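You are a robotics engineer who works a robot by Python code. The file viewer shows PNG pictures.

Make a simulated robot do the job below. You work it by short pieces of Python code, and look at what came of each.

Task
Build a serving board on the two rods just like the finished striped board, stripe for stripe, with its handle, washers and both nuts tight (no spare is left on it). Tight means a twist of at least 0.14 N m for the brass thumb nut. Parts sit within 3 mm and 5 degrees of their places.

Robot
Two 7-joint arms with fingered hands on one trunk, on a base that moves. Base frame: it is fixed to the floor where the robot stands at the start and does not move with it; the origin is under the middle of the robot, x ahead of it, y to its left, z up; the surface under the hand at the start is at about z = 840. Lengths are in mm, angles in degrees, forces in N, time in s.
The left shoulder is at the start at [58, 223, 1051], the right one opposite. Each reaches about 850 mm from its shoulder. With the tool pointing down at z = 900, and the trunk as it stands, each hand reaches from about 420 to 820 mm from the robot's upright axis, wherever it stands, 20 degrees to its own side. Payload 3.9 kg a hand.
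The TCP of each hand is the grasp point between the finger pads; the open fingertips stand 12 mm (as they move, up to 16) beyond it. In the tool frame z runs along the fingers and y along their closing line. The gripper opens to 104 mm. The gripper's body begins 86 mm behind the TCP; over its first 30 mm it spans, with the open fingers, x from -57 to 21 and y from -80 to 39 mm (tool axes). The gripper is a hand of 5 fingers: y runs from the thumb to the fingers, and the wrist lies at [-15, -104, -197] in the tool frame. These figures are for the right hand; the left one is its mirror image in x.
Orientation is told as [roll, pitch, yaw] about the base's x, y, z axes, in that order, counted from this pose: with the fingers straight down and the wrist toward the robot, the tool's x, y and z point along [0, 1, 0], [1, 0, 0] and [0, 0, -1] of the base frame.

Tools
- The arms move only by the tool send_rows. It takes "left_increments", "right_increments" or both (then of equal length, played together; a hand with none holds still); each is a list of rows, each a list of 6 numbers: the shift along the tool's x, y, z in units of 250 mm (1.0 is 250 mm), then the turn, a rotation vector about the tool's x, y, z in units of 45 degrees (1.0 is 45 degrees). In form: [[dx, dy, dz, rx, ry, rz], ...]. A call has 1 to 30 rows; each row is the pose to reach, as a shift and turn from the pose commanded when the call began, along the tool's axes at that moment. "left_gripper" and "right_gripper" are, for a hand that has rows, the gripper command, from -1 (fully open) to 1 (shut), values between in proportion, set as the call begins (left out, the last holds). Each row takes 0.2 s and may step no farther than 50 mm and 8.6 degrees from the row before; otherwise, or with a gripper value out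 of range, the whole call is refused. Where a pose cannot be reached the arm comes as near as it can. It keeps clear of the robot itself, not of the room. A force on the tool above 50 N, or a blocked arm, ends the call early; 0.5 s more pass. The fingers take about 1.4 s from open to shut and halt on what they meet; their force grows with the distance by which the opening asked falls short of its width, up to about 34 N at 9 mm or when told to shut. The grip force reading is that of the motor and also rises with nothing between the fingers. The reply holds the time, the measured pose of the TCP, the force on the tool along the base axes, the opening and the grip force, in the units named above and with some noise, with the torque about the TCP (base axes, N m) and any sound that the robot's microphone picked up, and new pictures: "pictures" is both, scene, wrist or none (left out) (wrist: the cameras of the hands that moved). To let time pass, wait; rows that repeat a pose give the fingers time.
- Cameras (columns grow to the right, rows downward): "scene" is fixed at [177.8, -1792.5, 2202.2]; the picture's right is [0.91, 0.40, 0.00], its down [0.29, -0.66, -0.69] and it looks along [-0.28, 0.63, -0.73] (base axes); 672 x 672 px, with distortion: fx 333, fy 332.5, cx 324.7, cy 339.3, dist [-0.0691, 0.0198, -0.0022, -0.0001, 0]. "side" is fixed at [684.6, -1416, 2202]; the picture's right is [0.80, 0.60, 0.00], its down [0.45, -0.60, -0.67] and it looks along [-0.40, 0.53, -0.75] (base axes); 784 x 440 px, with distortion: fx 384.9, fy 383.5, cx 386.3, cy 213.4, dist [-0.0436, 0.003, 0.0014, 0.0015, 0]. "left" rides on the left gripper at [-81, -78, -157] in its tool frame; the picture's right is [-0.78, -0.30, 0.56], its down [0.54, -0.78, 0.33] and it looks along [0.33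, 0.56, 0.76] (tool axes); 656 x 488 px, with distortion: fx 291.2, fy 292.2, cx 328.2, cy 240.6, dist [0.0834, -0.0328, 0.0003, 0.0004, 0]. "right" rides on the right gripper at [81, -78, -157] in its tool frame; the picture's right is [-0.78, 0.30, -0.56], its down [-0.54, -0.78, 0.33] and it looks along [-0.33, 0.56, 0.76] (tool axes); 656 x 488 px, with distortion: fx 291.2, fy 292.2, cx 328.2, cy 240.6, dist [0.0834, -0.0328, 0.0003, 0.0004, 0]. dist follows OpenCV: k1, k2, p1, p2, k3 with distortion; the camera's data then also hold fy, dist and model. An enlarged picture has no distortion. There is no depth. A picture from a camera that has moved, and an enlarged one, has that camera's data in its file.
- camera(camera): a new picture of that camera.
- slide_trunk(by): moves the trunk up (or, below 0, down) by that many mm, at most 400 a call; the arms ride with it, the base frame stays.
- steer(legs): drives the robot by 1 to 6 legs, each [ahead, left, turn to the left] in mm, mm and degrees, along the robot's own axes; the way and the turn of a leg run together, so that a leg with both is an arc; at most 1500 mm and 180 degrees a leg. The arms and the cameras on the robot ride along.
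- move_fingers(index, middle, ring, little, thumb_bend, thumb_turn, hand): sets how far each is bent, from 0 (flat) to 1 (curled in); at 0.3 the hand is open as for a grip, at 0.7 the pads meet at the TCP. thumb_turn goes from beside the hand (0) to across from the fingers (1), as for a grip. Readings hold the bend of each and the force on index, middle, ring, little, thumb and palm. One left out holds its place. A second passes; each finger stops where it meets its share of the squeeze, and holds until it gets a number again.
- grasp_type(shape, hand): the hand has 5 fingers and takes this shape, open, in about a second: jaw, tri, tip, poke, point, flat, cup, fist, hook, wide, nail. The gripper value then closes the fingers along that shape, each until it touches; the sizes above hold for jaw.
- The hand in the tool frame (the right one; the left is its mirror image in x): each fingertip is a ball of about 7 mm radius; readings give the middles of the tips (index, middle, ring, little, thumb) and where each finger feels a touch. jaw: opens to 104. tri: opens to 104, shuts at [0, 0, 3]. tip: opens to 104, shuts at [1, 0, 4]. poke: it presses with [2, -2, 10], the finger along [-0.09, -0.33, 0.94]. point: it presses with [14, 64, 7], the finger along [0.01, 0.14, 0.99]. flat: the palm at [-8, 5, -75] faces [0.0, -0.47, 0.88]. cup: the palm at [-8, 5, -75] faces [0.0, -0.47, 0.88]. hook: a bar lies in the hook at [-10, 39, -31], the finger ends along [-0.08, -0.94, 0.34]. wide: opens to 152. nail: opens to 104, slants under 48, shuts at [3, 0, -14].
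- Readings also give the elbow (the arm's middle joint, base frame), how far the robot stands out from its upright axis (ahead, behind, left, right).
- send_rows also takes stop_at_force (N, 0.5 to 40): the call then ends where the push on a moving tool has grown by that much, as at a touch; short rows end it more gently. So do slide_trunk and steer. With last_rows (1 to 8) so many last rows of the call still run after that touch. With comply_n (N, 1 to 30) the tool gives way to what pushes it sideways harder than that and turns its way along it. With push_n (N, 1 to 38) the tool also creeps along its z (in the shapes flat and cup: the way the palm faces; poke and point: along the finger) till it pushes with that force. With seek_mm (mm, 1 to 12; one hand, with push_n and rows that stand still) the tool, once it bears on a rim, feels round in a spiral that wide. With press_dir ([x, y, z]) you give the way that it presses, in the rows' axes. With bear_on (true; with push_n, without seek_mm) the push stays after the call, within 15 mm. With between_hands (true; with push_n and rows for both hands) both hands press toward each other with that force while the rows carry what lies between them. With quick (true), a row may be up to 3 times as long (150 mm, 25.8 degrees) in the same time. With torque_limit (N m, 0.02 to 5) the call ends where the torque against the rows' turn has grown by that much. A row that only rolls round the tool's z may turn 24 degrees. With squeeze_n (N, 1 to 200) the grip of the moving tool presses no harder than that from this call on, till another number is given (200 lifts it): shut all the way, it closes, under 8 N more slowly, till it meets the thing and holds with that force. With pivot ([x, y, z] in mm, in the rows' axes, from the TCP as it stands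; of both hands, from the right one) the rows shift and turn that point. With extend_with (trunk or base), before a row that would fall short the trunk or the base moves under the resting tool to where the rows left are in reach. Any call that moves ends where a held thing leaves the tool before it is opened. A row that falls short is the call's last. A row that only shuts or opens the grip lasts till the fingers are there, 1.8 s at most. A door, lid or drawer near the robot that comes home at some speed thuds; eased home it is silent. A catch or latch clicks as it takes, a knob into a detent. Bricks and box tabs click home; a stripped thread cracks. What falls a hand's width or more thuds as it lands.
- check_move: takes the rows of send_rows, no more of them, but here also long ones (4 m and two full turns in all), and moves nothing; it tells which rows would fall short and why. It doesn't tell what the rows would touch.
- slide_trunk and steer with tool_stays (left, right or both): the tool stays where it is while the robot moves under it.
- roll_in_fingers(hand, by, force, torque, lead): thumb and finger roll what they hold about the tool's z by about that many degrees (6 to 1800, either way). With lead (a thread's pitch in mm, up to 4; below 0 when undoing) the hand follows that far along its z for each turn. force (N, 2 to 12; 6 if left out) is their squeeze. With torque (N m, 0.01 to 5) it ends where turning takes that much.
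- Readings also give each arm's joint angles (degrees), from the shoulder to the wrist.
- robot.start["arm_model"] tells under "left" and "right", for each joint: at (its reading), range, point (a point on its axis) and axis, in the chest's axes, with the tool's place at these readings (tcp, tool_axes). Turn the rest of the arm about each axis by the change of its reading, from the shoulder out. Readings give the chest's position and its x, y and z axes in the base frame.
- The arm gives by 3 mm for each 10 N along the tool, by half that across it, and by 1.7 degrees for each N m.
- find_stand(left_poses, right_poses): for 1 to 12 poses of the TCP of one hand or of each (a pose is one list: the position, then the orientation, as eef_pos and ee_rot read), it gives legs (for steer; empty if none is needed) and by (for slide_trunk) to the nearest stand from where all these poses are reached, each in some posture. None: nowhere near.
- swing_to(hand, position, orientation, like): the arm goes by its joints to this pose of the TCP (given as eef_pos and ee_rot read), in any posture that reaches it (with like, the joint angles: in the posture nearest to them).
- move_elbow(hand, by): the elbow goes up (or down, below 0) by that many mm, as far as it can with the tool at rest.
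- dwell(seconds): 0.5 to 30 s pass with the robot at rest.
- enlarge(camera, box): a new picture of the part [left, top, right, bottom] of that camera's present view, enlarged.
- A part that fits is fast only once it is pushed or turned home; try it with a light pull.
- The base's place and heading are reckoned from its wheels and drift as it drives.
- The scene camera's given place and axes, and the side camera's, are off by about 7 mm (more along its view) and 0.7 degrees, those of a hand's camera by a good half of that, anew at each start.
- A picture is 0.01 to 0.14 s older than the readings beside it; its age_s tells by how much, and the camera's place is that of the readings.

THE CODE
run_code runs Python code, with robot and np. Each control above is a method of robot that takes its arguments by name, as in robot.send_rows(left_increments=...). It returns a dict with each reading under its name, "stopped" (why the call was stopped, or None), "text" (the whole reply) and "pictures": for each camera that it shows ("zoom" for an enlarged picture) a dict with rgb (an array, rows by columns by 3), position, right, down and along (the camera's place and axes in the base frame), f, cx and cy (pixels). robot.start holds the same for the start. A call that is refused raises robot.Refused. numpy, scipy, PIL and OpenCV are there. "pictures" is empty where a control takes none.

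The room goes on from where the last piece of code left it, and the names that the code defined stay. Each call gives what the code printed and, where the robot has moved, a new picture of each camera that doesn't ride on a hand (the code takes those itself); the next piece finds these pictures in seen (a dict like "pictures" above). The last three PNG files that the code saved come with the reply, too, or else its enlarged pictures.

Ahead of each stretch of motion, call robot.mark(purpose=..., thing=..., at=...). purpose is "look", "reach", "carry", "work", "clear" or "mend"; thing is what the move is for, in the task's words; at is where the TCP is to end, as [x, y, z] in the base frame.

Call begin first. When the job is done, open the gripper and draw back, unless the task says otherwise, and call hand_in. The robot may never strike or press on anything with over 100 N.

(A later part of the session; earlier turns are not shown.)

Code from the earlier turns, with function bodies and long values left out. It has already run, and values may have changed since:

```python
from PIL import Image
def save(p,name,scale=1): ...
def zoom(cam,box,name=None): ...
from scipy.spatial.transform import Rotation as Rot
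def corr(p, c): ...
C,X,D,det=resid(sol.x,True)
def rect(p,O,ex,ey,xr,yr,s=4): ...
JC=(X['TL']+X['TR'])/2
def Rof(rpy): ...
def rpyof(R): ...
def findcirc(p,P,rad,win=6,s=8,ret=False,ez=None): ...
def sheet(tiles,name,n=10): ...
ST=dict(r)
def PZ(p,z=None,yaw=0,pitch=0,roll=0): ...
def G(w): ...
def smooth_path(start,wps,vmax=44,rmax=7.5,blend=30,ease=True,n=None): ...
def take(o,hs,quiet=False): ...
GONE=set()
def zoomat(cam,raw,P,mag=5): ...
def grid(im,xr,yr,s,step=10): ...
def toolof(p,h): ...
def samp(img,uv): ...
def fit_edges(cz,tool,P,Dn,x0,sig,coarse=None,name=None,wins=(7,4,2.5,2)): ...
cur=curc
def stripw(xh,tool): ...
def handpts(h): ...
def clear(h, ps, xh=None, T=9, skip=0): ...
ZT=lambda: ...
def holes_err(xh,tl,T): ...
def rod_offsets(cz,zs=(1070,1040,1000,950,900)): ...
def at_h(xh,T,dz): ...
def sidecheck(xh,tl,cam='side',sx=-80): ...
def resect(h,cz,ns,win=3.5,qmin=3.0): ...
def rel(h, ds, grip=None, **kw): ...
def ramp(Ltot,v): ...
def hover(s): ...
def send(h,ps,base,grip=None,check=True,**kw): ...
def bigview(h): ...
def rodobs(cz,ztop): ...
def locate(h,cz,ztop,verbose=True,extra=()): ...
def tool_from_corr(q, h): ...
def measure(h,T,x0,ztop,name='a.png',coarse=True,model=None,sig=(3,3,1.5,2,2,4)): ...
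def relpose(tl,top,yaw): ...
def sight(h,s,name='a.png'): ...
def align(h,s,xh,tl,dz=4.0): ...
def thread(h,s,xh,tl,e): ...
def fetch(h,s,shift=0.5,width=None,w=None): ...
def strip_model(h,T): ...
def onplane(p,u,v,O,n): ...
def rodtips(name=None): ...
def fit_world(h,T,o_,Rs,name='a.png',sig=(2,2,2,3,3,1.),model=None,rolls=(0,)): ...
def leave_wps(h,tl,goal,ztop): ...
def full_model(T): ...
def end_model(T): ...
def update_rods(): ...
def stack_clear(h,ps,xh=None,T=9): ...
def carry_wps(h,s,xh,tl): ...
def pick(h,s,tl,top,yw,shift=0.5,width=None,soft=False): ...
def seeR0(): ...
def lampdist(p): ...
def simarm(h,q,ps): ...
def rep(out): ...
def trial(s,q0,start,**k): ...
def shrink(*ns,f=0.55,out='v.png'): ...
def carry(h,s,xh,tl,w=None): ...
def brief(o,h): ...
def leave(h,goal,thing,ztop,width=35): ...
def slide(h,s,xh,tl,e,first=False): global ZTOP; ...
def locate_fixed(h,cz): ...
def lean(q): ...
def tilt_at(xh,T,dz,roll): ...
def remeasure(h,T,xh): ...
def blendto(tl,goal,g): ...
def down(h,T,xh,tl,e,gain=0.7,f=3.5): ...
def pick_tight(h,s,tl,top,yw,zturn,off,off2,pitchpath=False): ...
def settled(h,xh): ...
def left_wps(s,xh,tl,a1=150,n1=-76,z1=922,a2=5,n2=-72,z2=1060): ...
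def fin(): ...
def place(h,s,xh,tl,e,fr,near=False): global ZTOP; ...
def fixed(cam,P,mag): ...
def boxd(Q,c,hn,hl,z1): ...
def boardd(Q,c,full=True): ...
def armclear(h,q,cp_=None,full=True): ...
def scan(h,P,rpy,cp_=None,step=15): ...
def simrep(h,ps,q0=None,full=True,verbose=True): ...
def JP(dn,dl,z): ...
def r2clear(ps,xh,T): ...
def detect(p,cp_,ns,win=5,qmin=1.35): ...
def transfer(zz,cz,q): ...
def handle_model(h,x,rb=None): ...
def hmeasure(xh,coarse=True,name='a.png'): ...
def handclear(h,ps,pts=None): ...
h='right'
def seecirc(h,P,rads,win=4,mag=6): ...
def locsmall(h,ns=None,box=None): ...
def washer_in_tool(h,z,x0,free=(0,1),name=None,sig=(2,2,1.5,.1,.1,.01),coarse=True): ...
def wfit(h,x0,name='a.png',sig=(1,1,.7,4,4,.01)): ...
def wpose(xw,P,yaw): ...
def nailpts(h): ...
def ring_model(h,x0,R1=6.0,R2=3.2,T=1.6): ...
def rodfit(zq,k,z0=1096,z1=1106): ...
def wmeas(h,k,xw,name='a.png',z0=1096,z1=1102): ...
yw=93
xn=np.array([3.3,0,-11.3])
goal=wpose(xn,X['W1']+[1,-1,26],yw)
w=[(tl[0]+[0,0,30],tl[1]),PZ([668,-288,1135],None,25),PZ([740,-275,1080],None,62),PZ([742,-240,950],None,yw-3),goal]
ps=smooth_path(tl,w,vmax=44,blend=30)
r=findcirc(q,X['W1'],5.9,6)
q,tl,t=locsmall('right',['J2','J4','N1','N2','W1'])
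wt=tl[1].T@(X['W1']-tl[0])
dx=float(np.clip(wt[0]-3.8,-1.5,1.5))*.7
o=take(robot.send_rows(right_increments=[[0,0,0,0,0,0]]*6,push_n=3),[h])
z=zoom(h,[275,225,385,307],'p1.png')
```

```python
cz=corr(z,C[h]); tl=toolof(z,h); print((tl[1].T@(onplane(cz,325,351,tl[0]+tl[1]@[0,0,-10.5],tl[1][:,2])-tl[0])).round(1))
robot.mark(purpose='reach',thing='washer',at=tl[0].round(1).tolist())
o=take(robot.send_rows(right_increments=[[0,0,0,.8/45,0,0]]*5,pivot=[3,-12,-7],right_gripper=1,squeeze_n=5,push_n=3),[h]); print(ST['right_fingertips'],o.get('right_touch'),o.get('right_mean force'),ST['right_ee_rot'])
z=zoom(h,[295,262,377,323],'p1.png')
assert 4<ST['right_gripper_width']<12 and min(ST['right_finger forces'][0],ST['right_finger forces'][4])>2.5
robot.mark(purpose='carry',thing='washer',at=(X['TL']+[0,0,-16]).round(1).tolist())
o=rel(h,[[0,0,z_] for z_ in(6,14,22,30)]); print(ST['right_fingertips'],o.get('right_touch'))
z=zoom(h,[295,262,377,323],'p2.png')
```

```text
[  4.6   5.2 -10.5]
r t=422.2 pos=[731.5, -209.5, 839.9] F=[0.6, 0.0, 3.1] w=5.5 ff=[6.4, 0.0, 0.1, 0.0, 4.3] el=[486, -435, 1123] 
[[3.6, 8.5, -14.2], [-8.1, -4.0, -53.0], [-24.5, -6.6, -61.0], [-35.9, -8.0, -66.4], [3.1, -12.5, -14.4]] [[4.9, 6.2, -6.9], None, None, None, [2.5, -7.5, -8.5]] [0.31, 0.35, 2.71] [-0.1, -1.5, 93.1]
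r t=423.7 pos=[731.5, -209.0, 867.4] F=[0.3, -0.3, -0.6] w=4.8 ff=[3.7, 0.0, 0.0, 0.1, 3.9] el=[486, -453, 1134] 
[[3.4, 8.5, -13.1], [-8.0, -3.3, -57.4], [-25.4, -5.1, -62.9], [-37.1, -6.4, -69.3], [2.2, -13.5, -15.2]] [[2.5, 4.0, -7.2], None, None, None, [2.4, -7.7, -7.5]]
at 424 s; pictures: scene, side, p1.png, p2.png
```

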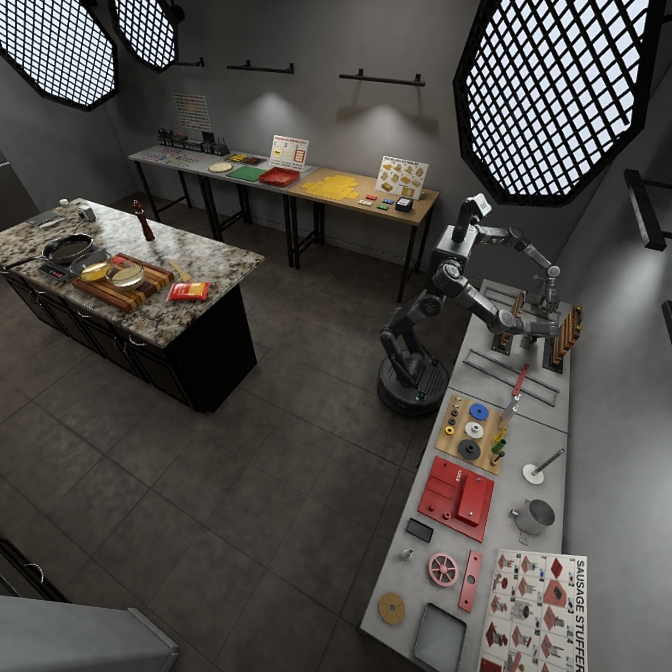

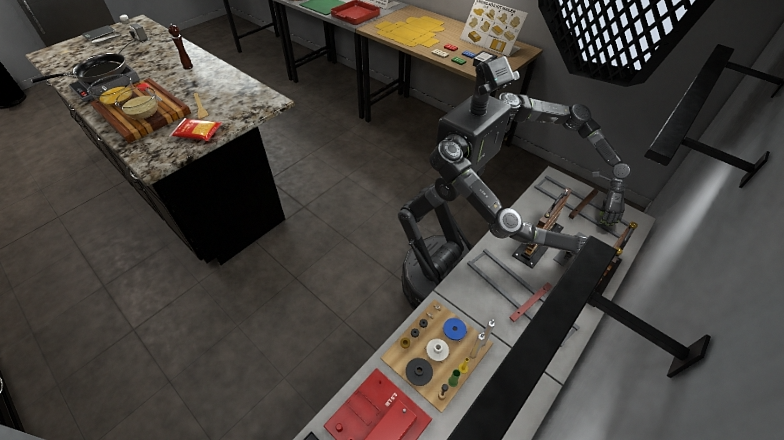

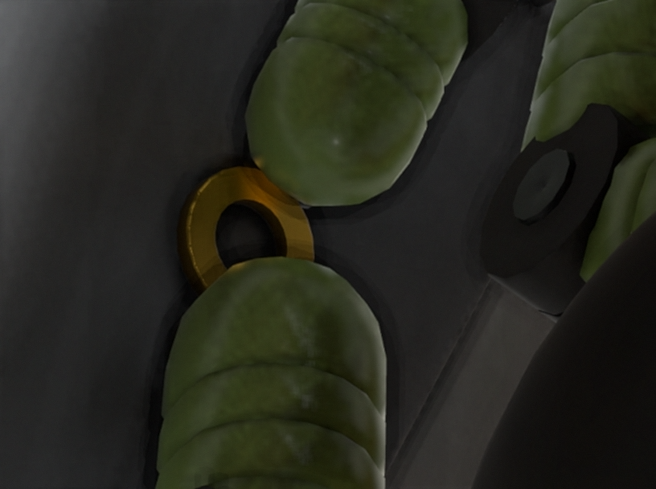

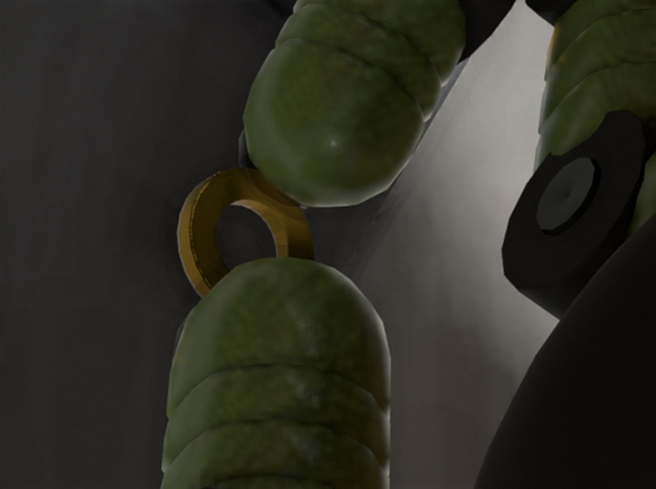

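```python
cp=np.array(ST['chest position'],float); tl=cur(h); xw=np.array([4.9,-1.1,-11.3,0,0,0])
w=[PZ([742,-232,960],None,91),PZ([738,-225,1095],None,72),PZ([675,-170,1150],None,45),wpose(xw,X['TL']+[10,-4,28],28),wpose(xw,X['TL']+[0,0,13],27)]
ps=smooth_path(tl,w,vmax=38,blend=35); c=handclear(h,[tl]+ps[:-2],nailpts(h)); print(len(ps),c); r=simrep(h,[tl]+ps)
print('end clear',[round(boardd(nailpts(h)[-16:]@p[1].T+p[0],JC).min()) for p in(ps[-1],wpose(xw,X['TL']+[0,0,-4.5],27))])
assert min(c)>12 and r['fore']>18 and r['cam']>18
send(h,ps+[ps[-1]],tl); GONE.add('W1'); print(ST['right_fingertips'],ST['right_touch'])
zb,cz=bigview(h); q=locate(h,cz,1200); tlq=tool_from_corr(q,h); save(zb,'p2.png',.6)
z=zoom(h,[270,250,379,331]); zq=transfer(corr(z,C[h]),cz,q); print(rodfit(zq,'TL',1098,1105))
best=None
for ry in(-15,-10,-5,0,5,10):
    x0=xw+[0,0,0,-2,ry,0]; P,Dn=ring_model(h,x0,R1=5.85)
    x,fr=fit_edges(zq,tlq,P,Dn,x0,np.array([1,1,.01,4,4,.01]),(np.arange(-1,1.1,.2),np.arange(-1,1.1,.2),[0]),None,wins=(5,3,2.5)); print(x.round(2),round(fr,2))
    if best is None or fr>best[1]: best=(x,fr)
x,fr=fit_edges(zq,tlq,P,Dn,best[0],np.array([1,1,.01,4,4,.01]),None,'p1.png',wins=(2.5,)); print(stripw(x,tlq)[0]-X['TL'])
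```

```text
14 [14.0, 39.0]
  sim {'fore': 35, 'cam': 25, 'ref': 49, 'lamp': 353, 'err': 0.0, 'jm': 31, 'q': [94.0, 12.0, -87.0, 108.0, 61.0, -77.0, 67.0], 'el': [512.0, -482.0, 1292.0]}
end clear [19, 7]
r t=427.1 pos=[613.2, -118.9, 1110.9] F=[-0.1, -0.1, -0.1] w=5.0 ff=[2.0, 0.0, 0.0, 0.1, 2.0] el=[506, -485, 1307] 
[[4.3, 8.8, -13.7], [-8.1, -2.9, -54.9], [-24.5, -5.8, -62.2], [-36.2, -6.0, -67.5], [3.5, -11.3, -15.5]] [[3.7, 4.8, -6.7], None, None, None, [2.5, -9.4, -6.6]]
  locate shift [-1.45, -0.84, 0.12] rot [-0.06, -0.02, 0.03] circles 4 / 4 rod {'TL': (0, 0), 'TR': (0, 0)}
(np.float64(0.09999999999998899), 6.0, array([0.3, 1. , 0. ]))
[  5.2  -1.1 -11.3  -4.5  -0.3  -0. ] 0.75
[  5.2  -1.1 -11.3  -3.2  -2.6   0. ] 0.73
[  5.2  -1.1 -11.3  -3.9  -0.7  -0. ] 0.82
[  5.2  -1.2 -11.3  -4.5  -0.1   0. ] 0.75
[  5.2  -1.1 -11.3  -4.3  -0.2  -0. ] 0.77
[  4.7  -0.9 -11.3   0.5   6.   -0. ] 0.73
[-1.7 -0.8 12.4]
at 427 s; pictures: scene, side, p2.png, p1.png
```

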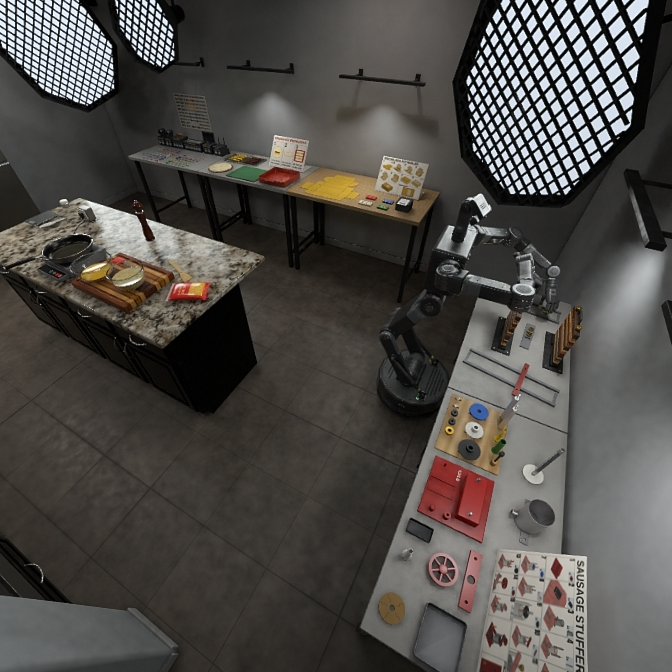

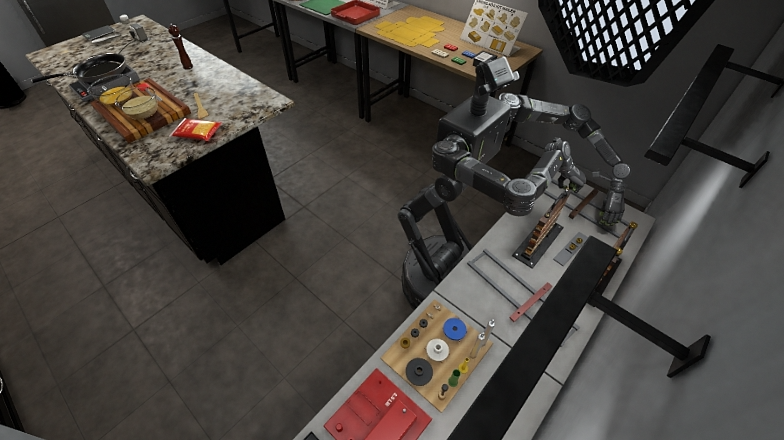

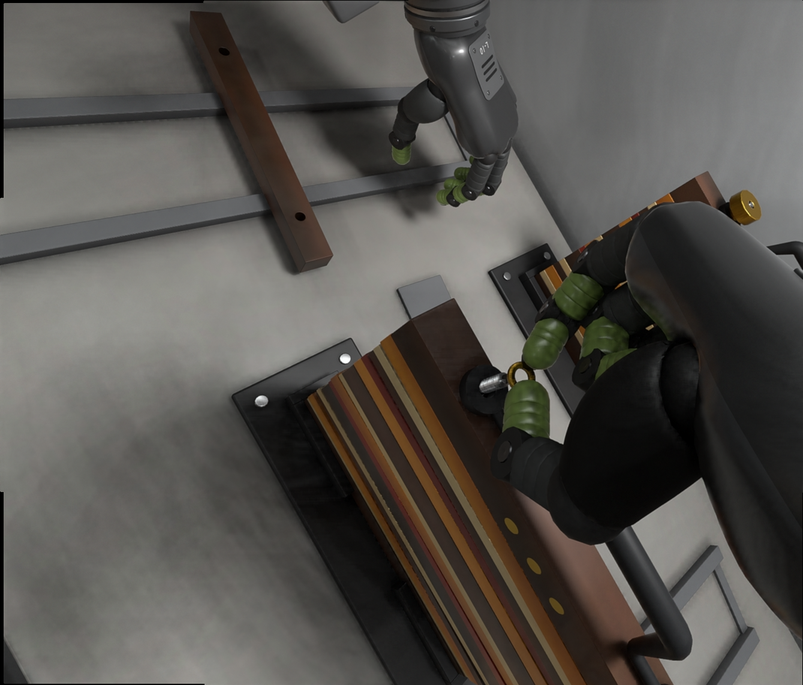

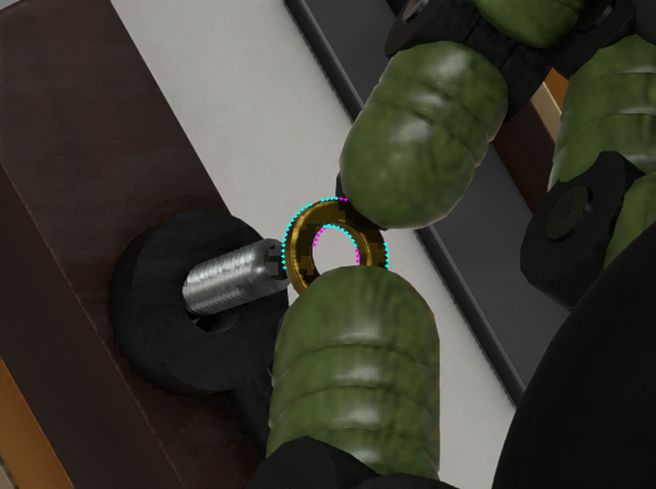

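```python
try:
    xw=x.copy(); o=rel(h,[[1.3,.7,-4],[1.5,.75,-8.2]])
    x,d,zq=wmeas(h,'TL',xw,name='b.png'); assert np.abs(d[:2]).max()<1.3 and d[2]>2.5
    c=-d[:2]*.7; o=rel(h,[[c[0],c[1],z_] for z_ in(-1.5,-d[2]+.6,-d[2]-1.6,-d[2]-4)],stop_at_force=2); print(o.get('right_touch'))
    xw=x; x,d,zq=wmeas(h,'TL',xw,z0=1094,z1=1098); save(zq,'a.png')
finally: fin()
```

```text
r t=427.9 pos=[614.6, -117.6, 1101.0] F=[0.1, -0.8, 0.5] w=4.6 ff=[2.7, 0.1, 0.1, 0.0, 2.7] el=[514, -482, 1301] 
  locate shift [-0.52, -0.72, -0.31] rot [-0.06, 0.09, -0.01] circles 5 / 5 rod {'TL': (0, 0), 'TR': (0, 0)}
  washer [5.58, -1.64, -11.3, -4.1, -0.08, -0.0] 0.73 rod lat 0.2 6.0 top of washer from tip [-0.83, 0.14, 4.78]
r t=429.1 pos=[614.1, -118.6, 1091.9] F=[-0.1, -0.8, 0.5] w=4.5 ff=[2.6, 0.0, 0.0, 0.0, 2.6] el=[509, -483, 1298] 
[[4.7, 3.4, -7.7], None, None, None, [4.0, -8.2, -6.3]]
  locate shift [-0.89, 0.17, -0.8] rot [-0.02, -0.03, -0.06] circles 4 / 4 rod {'TL': (0, 0), 'TR': (0, 0)}
  washer [5.87, -1.52, -11.3, 1.35, 5.9, -0.0] 0.25 rod lat -0.13 6.25 top of washer from tip [-0.66, -0.15, -3.79]
at 429 s; pictures: scene, side, v.png
```

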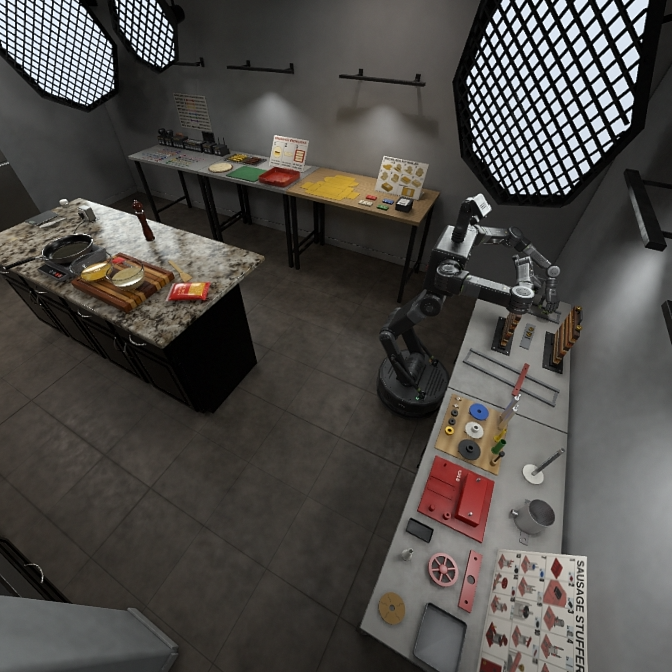

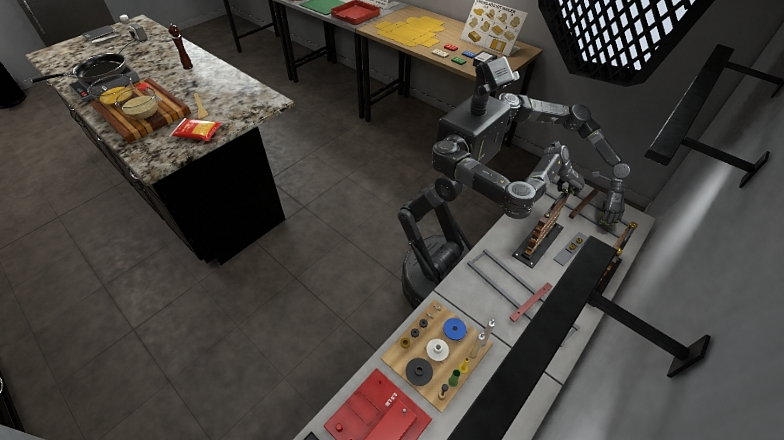

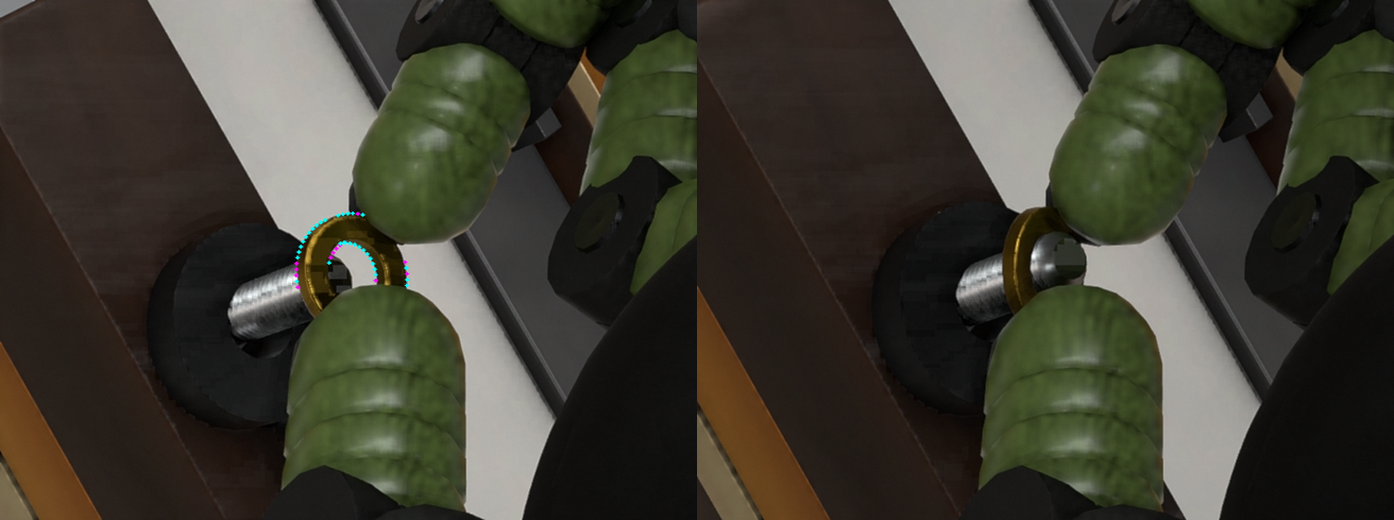

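```python
cp=np.array(ST['chest position'],float); tl=cur(h)
goal=PZ([672,-480,1088],None,75)
w=[(tl[0]+[0,0,52],tl[1]),PZ([655,-230,1152],None,40),PZ([668,-390,1130],None,62),goal]
ps=smooth_path(tl,w,vmax=44,blend=25); c=handclear(h,ps[1:],nailpts(h)); print(len(ps),c); r=simrep(h,[tl]+ps)
assert min(c)>12 and r['fore']>25
robot.mark(purpose='clear',thing='washer',at=goal[0].round(1).tolist())
send(h,[tl,tl]+ps,tl,grip=G(24),squeeze_n=200); update_rods()
raw=corr(robot.camera(camera='right')['pictures']['right'],C['right']); save(raw,'p1.png'); save(zoomat('right',raw,JC,4),'p2.png'); save(fixed('side',JC+[0,0,-10],9),'p3.png')
```

```text
11 [23.0, 145.0]
  sim {'fore': 54, 'cam': 149, 'ref': 222, 'lamp': 355, 'err': 0.0, 'jm': 36, 'q': [81.0, 54.0, -73.0, 82.0, 113.0, -77.0, -55.0], 'el': [374.0, -677.0, 1241.0]}
r t=433.9 pos=[673.8, -477.7, 1087.6] F=[1.1, -0.2, 0.3] w=23.3 ff=[0.0, 0.0, 0.0, 0.0, 0.0] el=[376, -681, 1245] 
  rods [('TL', [-0.3, -0.7]), ('TR', [-0.4, -0.8])] [601.75, -194.98, 1109.6] -4.9
at 434 s; pictures: scene, side, p1.png, p2.png, p3.png
```

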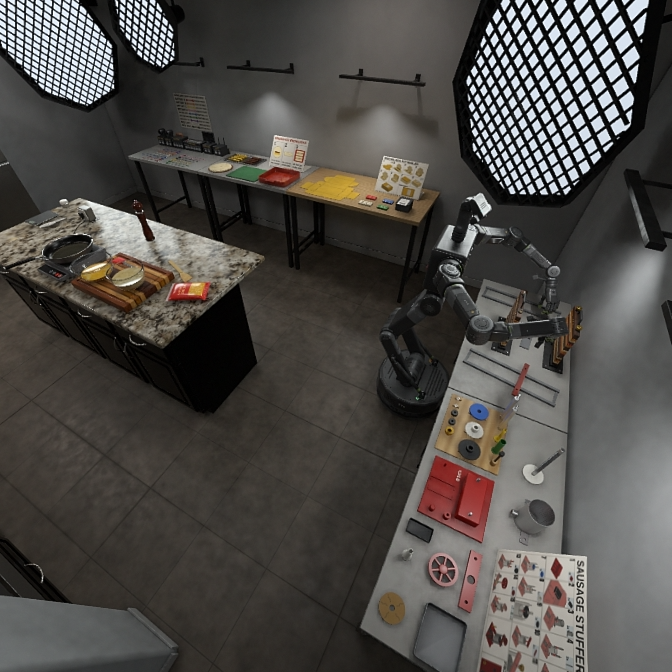

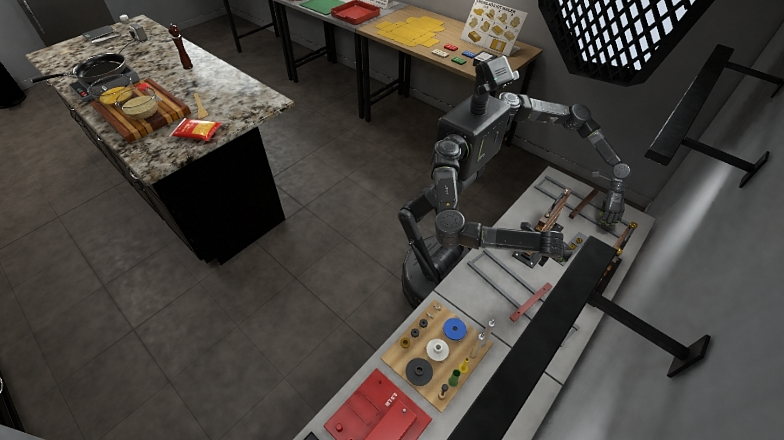

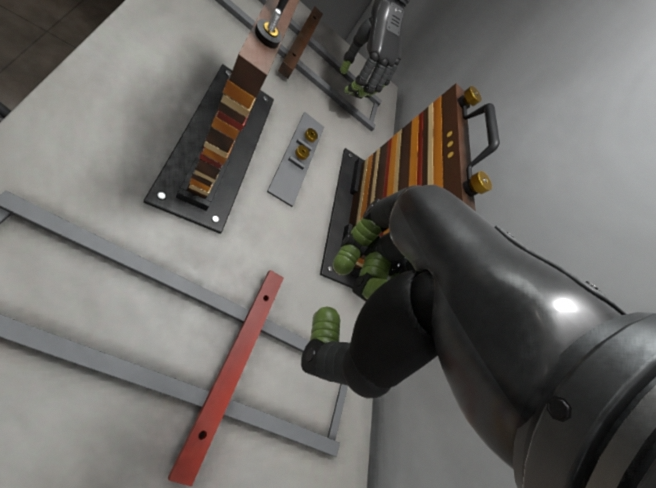

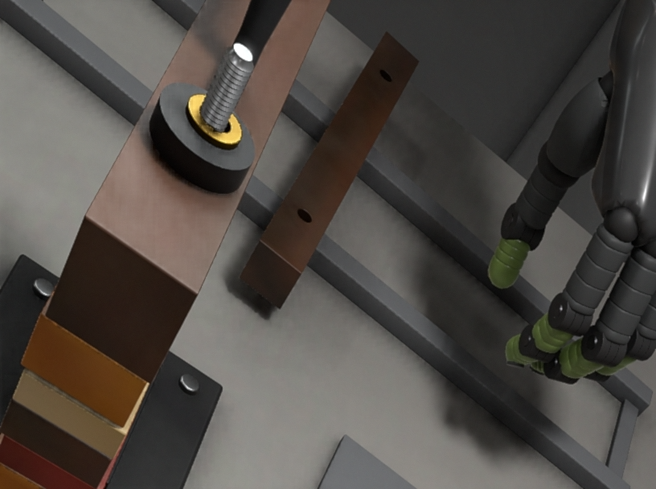

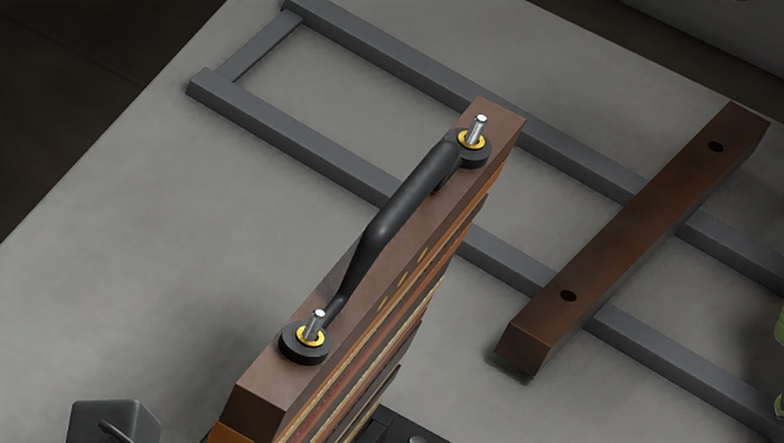

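```python
cp=np.array(ST['chest position'],float)
# ribs from the right camera and the side camera
zr=zoomat('right',raw,[735,-145,856],6); zb,czb=bigview('right'); qr=locate('right',czb,1200); zr=transfer(corr(zr,C['right']),czb,qr)
ims=[grid(rect(z_,[0,0,856.],[1,0,0],[0,1,0],(705,770),(-180,-75),8),(705,770),(-180,-75),8,5) for z_ in(zr,fixed('side',[735,-135,855],14))]
Image.fromarray(np.hstack(ims)).save('p1.png')
for k,yws,rolls in(('N1',(-62,-66,-70,-74),(0,)),('N2',(-50,-55,-60),(8,10,12,14))):
    for yw in yws:
        for rl in rolls:
            R=Rof([0,0,yw])@Rot.from_rotvec([0,np.radians(-rl),0]).as_matrix(); c=X[k]+[0,0,-3]+R@[-85,-85,-167]
            print(k,yw,rl,c.round(),round(boardd(c[None],JC)[0]-22))
```

```text
locate shift [1.58, -1.53, -0.62] rot [-0.03, -0.03, 0.08] circles 7 / 8 rod {'TL': (0, 0), 'TR': (0, 0)}
N1 -62 0 [ 633.  -58. 1027.] -2
N1 -66 0 [ 635.  -50. 1027.] 6
N1 -70 0 [ 639.  -42. 1027.] 15
N1 -74 0 [ 643.  -34. 1027.] 23
N2 -50 8 [ 634. -119. 1037.] -9
N2 -50 10 [ 639. -115. 1039.] -5
N2 -50 12 [ 644. -111. 1041.] 0
N2 -50 14 [ 649. -107. 1043.] 4
N2 -55 8 [ 637. -110. 1037.] -7
N2 -55 10 [ 642. -106. 1039.] -3
N2 -55 12 [ 647. -103. 1041.] 2
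N2 -55 14 [ 652.  -99. 1043.] 8
N2 -60 8 [ 640. -101. 1037.] -4
N2 -60 10 [ 646.  -98. 1039.] 1
N2 -60 12 [ 651.  -95. 1041.] 6
N2 -60 14 [ 656.  -92. 1043.] 11
at 434 s; pictures: p1.png
```

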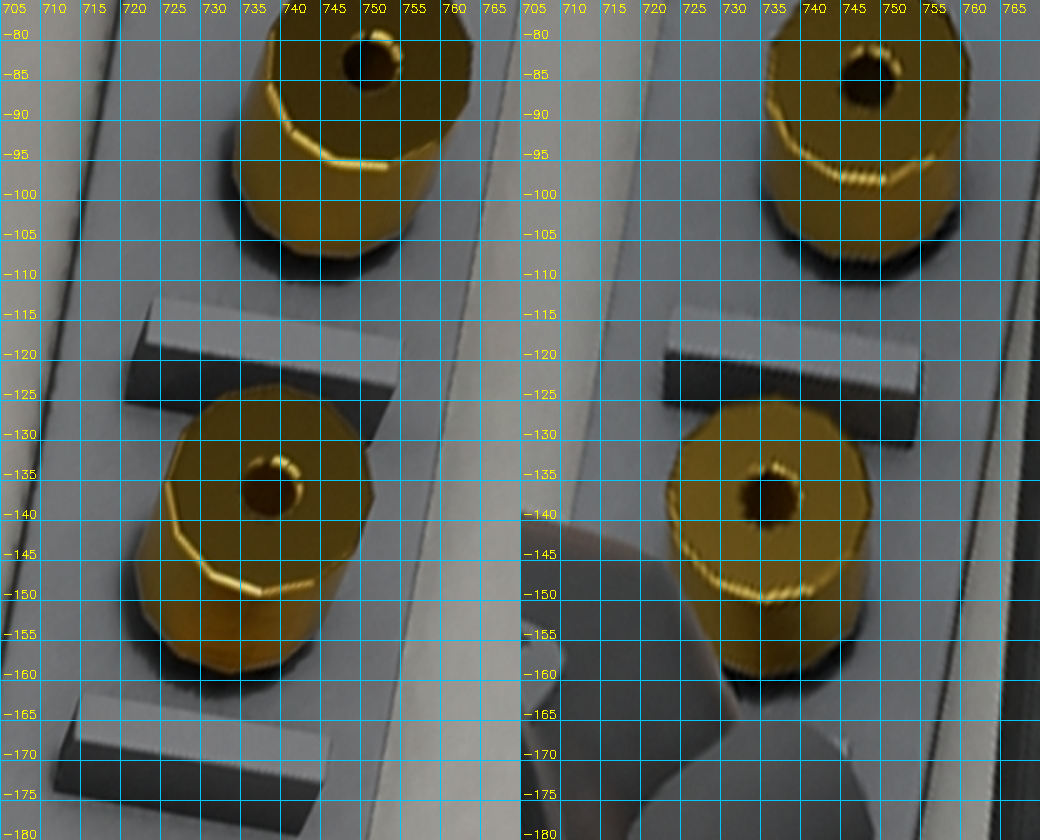

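```python
h='left'
robot.mark(purpose='reach',thing='brass thumb nut',at=(X['N1']-[0,0,2.5]).round(1).tolist())
o=take(robot.grasp_type(shape='tip',hand='left'),[h]); print(ST['left_fingertips'])
tl=cur(h); goal=PZ(X['N1']+[1.5,2,0],886,-71)
ps=smooth_path(tl,[PZ(X['N1']+[10,22,0],902,-71),goal],vmax=30); r=simrep(h,[tl]+ps); assert r['cam']>12
send(h,ps,tl,grip=G(33)); print(ST['left_fingertips'],ST['left_joint angles'])
q,tl,t=locsmall(h,['J2','J4','N1','N2','K1','K3','R5a','R5b']); sheet(t,'p2.png',8); print(tl[0],rpyof(tl[1]),'nut in tool',(tl[1].T@(X['N1']-tl[0])).round(2)); save(q,'p1.png',.6)
```

```text
l t=434.8 pos=[784.7, 40.8, 911.9] F=[0.5, 0.6, -0.1] w=91.3 ff=[0.0, 0.1, 0.0, 0.0, 0.0] el=[487, 231, 1218] 
[[-0.6, 57.2, 1.5], [8.9, -4.2, -42.0], [24.5, -8.2, -49.5], [35.5, -8.0, -57.5], [0.3, -58.7, 1.5]]
  sim {'fore': 83, 'cam': 15, 'ref': 97, 'lamp': 176, 'err': 0.0, 'jm': 37, 'q': [80.0, 35.0, -109.0, 72.0, 119.0, -34.0, -48.0], 'el': [518.0, 186.0, 1214.0]}
l t=438.9 pos=[749.3, -89.4, 886.5] F=[-0.4, -0.3, -0.4] w=30.6 ff=[0.0, 0.0, 0.0, 0.0, 0.0] el=[515, 187, 1215] 
[[0.3, 23.0, 3.1], [8.0, -4.1, -47.1], [25.5, -6.5, -54.7], [37.9, -8.0, -61.8], [-0.2, -24.7, 3.0]] [79.3, 35.7, -107.1, 72.2, 117.7, -35.1, -47.4]
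  loc [-1.04, -1.15, -1.47] [0.06, 0.02, 0.03] {'J2': [-0.1, 0.2], 'N1': [1.0, -0.3], 'N2': [-0.2, -0.0]}
[749.4 -91.8 887.1] [ -0.1   0.1 -71.1] nut in tool [-1.9  0.3 24. ]
at 439 s; pictures: scene, side, p2.png, p1.png
```

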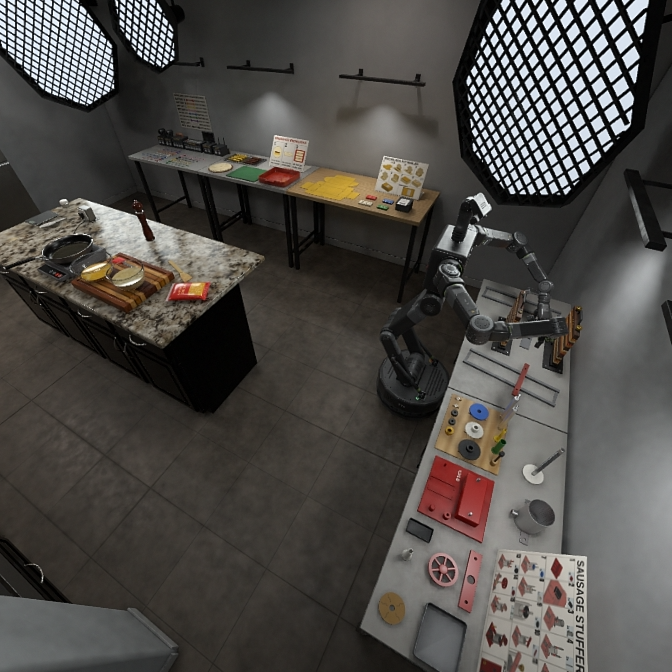

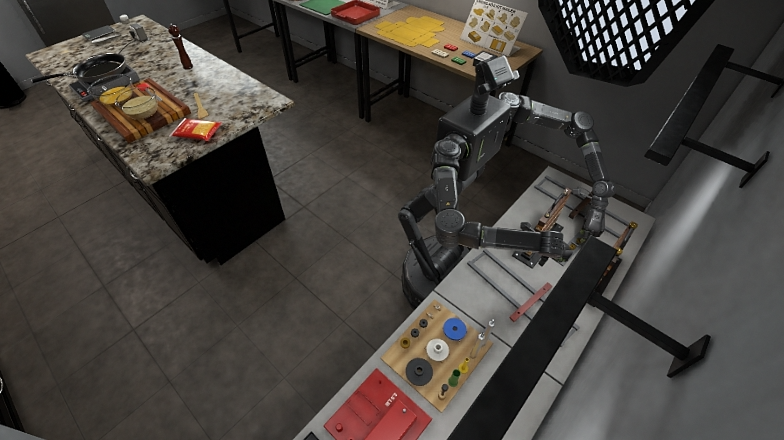

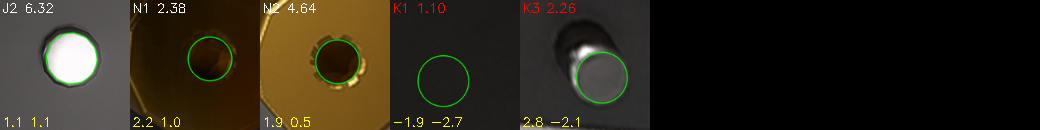

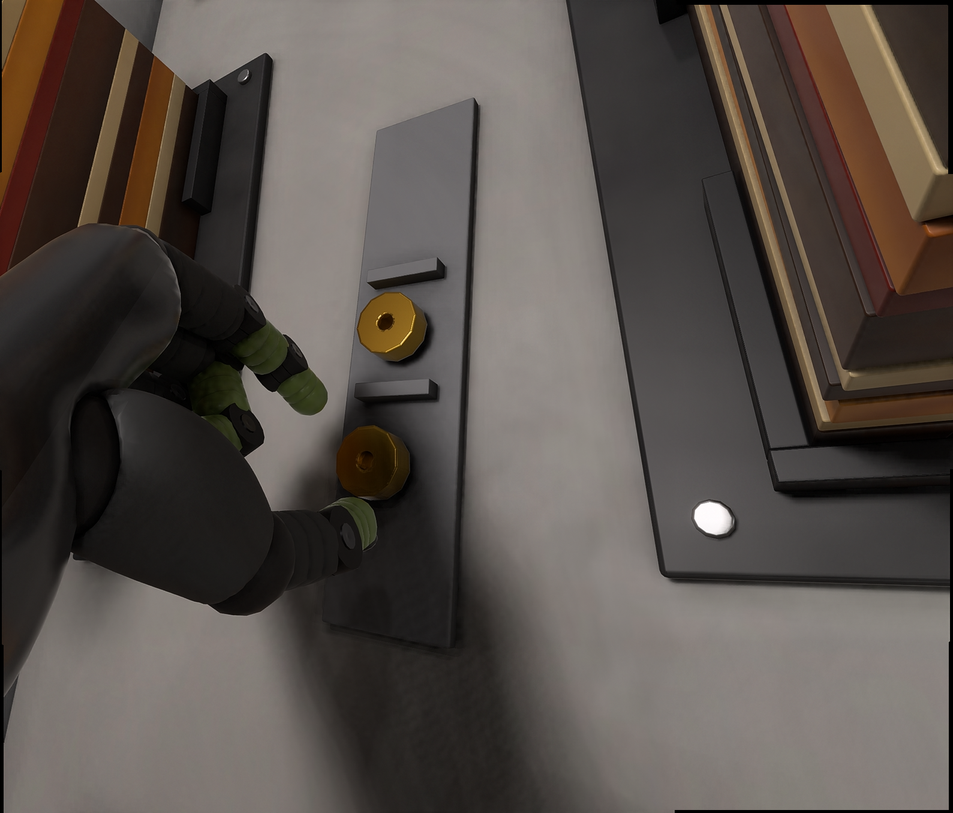

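```python
z=zoom(h,[270,230,380,350]); cz=corr(z,C[h]); t0=toolof(z,h)
def ballfit(cz,t0,p0,r=7.0,side=None):
    # circle on the plane square to the view, through the given point
    P=t0[0]+t0[1]@np.array(p0); d=P-np.array(cz['position']); d/=np.linalg.norm(d); ex=np.cross(cz['down'],d); ex/=np.linalg.norm(ex); ey=np.cross(ex,d)
    im=rect(cz,P,ex,ey,(-12,12),(-12,12),14); return grid(im,(-12,12),(-12,12),14,2),P,ex,ey
tips=np.array(ST['left_fingertips'])[[0,4]]-[0,0,2.7]
B=[ballfit(cz,t0,p) for p in tips]; Image.fromarray(np.hstack([b[0] for b in B])).resize((1344,672)).save('p1.png')
def nut_model(h,x0,top_only=False):
    sg=1 if h=='right' else -1; Rn=Rot.from_rotvec(np.radians(x0[3:])).as_matrix(); c=Rn.T@(np.array([81.*sg,-78,-157])-x0[:3]); P=[];D=[]
    for a in np.arange(36)*2*np.pi/36: e=np.array([np.cos(a),np.sin(a),0]); P.append(3.3*e); D.append([-e[1],e[0],0])
    for a in np.arange(72)*2*np.pi/72:
        e=np.array([np.cos(a),np.sin(a),0]); P.append(12.8*e+([0,0,10] if e@c>0 else [0,0,0])); D.append([-e[1],e[0],0])
    return np.array(P),np.array(D)
x0=np.r_[t0[1].T@(X['N1']+[2,1,1.4]-t0[0]),0,0,0]; P,Dn=nut_model(h,x0)
x,fr=fit_edges(cz,t0,P,Dn,x0,np.array([2,2,.01,.01,.01,.01]),(np.arange(-2,2.1,.3),np.arange(-2,2.1,.3),[0]),'p2.png'); print(x.round(2),fr)
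save(zoomat('right',raw,X['N1']+[0,0,15],7),'p3.png')
```

```text
[-1.7  0.2 24.   0.   0.   0. ] 0.8148148148148148
at 439 s; pictures: p1.png, p2.png, p3.png
```

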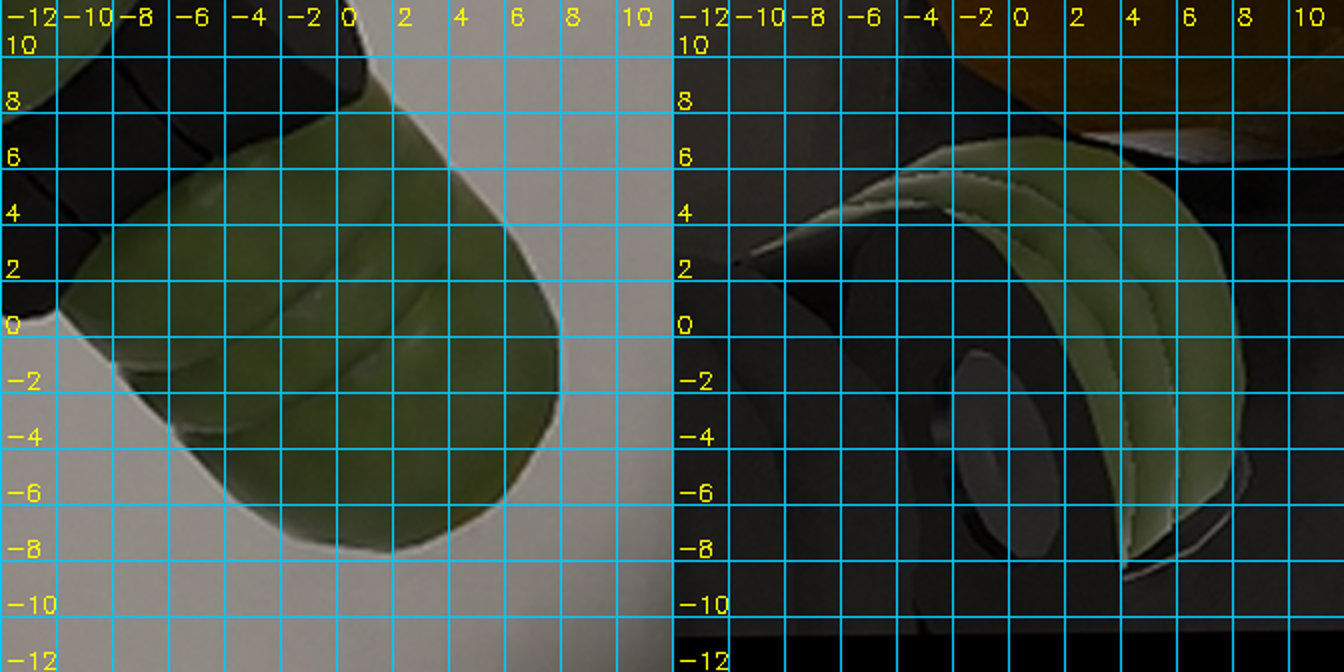

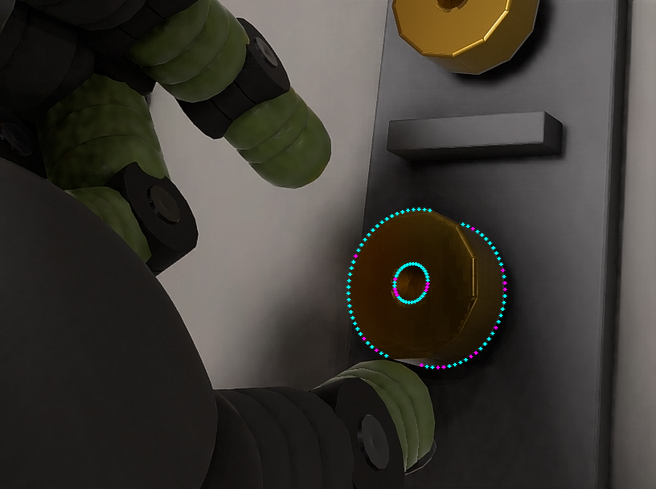

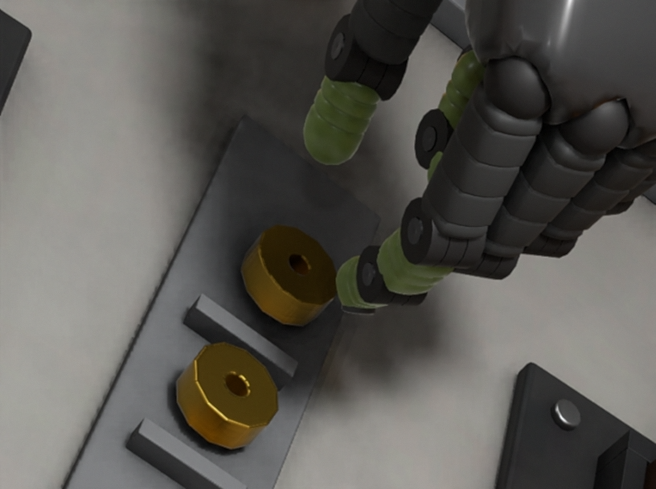

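```python
o=take(robot.send_rows(left_increments=[[x_/250,y/250,z_/250,0,0,0] for x_,y,z_ in((-.8,-.1,6),(-1.3,-.2,13),(-1.3,-.2,19),(-1.3,-.2,23.5),(-1.3,-.3,26.5))],stop_at_force=2.5),[h]); print(ST['left_fingertips'],o.get('left_touch'))
z=zoom(h,[270,230,380,350]); cz=corr(z,C[h]); t0=toolof(z,h)
def nut_model(h,x0,full=False):
    sg=1 if h=='right' else -1; Rn=Rot.from_rotvec(np.radians(x0[3:])).as_matrix(); c=Rn.T@(np.array([81.*sg,-78,-157])-x0[:3]); P=[];D=[]
    for a in np.arange(36)*2*np.pi/36: e=np.array([np.cos(a),np.sin(a),0]); P.append(3.3*e); D.append([-e[1],e[0],0])
    for a in np.arange(72)*2*np.pi/72:
        e=np.array([np.cos(a),np.sin(a),0]); front=e@c>0
        if not full and e[1]<-.72: continue
        P.append(12.8*e+([0,0,10] if front else [0,0,0])); D.append([-e[1],e[0],0])
    return np.array(P),np.array(D)
x0=np.array([-.5,.4,-2.5,0,0,0]); P,Dn=nut_model(h,x0)
x,fr=fit_edges(cz,t0,P,Dn,x0,np.array([2,2,1,.01,.01,.01]),(np.arange(-2,2.1,.3),np.arange(-2,2.1,.3),[0]),'p1.png'); print(x.round(2),fr)
save(zoomat('right',raw,X['N1']+[0,0,5],9),'p2.png'); print(armclear('left',np.array(ST['left_joint angles']),np.array(ST['chest position'])))
```

```text
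l t=440.5 pos=[751.7, -90.6, 861.8] F=[0.2, 0.1, 0.0] w=30.6 ff=[0.2, 0.0, 0.0, 0.0, 0.1] el=[513, 181, 1195] 
[[0.3, 23.0, 3.1], [8.0, -4.1, -47.1], [25.5, -6.5, -54.7], [37.9, -8.0, -61.8], [-0.2, -24.7, 3.0]] None
[-1.   0.2 -0.6  0.  -0.   0. ] 0.7692307692307693
{'fore': 84, 'cam': 16, 'ref': 97, 'lamp': 215, 'el': [516.0, 180.0, 1196.0]}
at 441 s; pictures: scene, side, p1.png, p2.png
```

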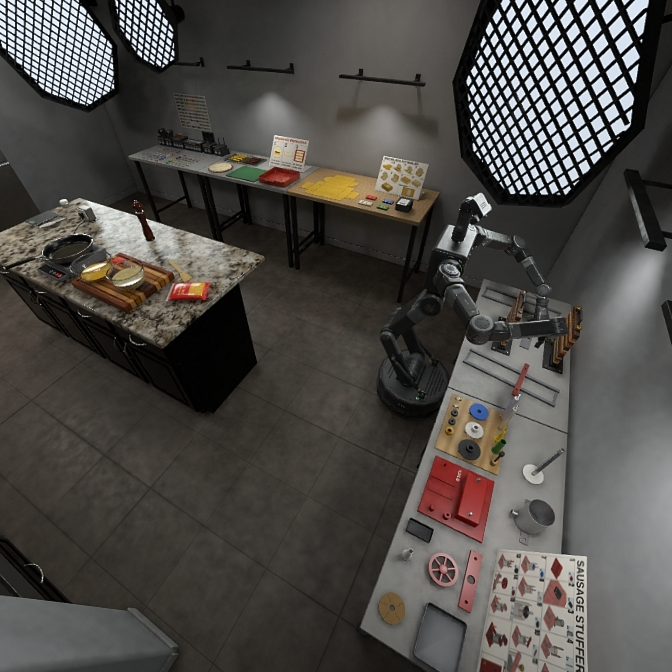

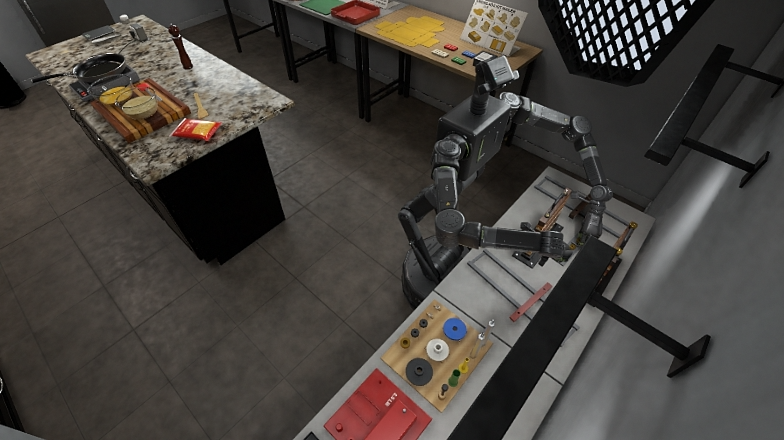

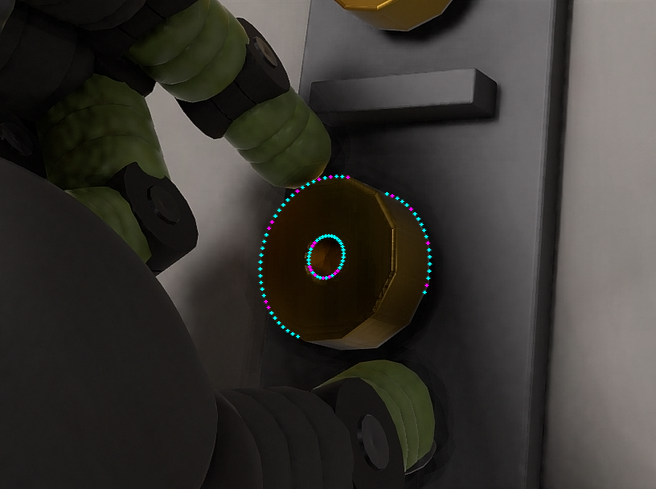

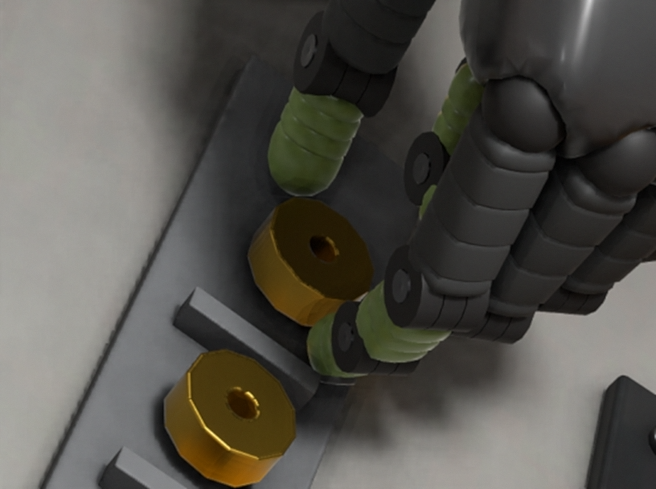

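```python
o=take(robot.send_rows(left_increments=[[-.3/250,-.4/250,1.5/250,0,0,0],[-.4/250,-.6/250,3/250,0,0,0]],stop_at_force=2),[h]); print(o.get('left_touch'))
o=take(robot.send_rows(left_increments=[[0,0,0,0,0,0]],left_gripper=1,squeeze_n=9),[h]); print(ST['left_fingertips'],o.get('left_touch'),ST['left_gripper_force'])
def nfit(h,x0,sig=(2,2,1,3,3,.01),name='p1.png',q=None,cz0=None,coarse=True):
    z=zoom(h,[270,230,380,350]); cz=corr(z,C[h]); t0=toolof(z,h)
    if q is not None: cz=transfer(cz,cz0,q); t0=tool_from_corr(q,h)
    P,Dn=nut_model(h,np.array(x0,float))
    x,fr=fit_edges(cz,t0,P,Dn,np.array(x0,float),np.array(sig),(np.arange(-2,2.1,.3),np.arange(-3,3.1,.3),[0]) if coarse else None,name); print('  nut',x.round(2).tolist(),round(fr,2)); return x,t0,cz
xn,t0,cz=nfit(h,[-.5,-1,-3.7,0,0,0],sig=(2,2,1,.01,.01,.01))
save(zoomat('right',raw,X['N1']+[0,0,5],9),'p2.png')
```

```text
l t=441.4 pos=[749.4, -90.1, 857.3] F=[-0.5, -0.3, 0.8] w=31.1 ff=[1.3, 0.0, 0.1, 0.0, 0.1] el=[516, 181, 1194] 
[[-2.6, 27.8, 7.2], None, None, None, None]
l t=442.2 pos=[749.0, -91.2, 859.1] F=[0.7, -1.1, 2.4] w=15.7 ff=[3.5, 0.0, 0.0, 0.1, 1.7] el=[516, 181, 1194] 
[[0.1, 18.6, 5.1], [9.4, -4.3, -47.9], [25.5, -6.5, -54.7], [37.9, -8.0, -61.8], [0.6, -18.6, 4.7]] [[-0.8, 16.1, 8.1], None, None, None, [-1.7, -13.7, 3.4]] 6.9
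  nut [-0.76, -0.55, -2.98, -0.0, 0.0, -0.0] 0.87
at 442 s; pictures: scene, side, p1.png, p2.png
```

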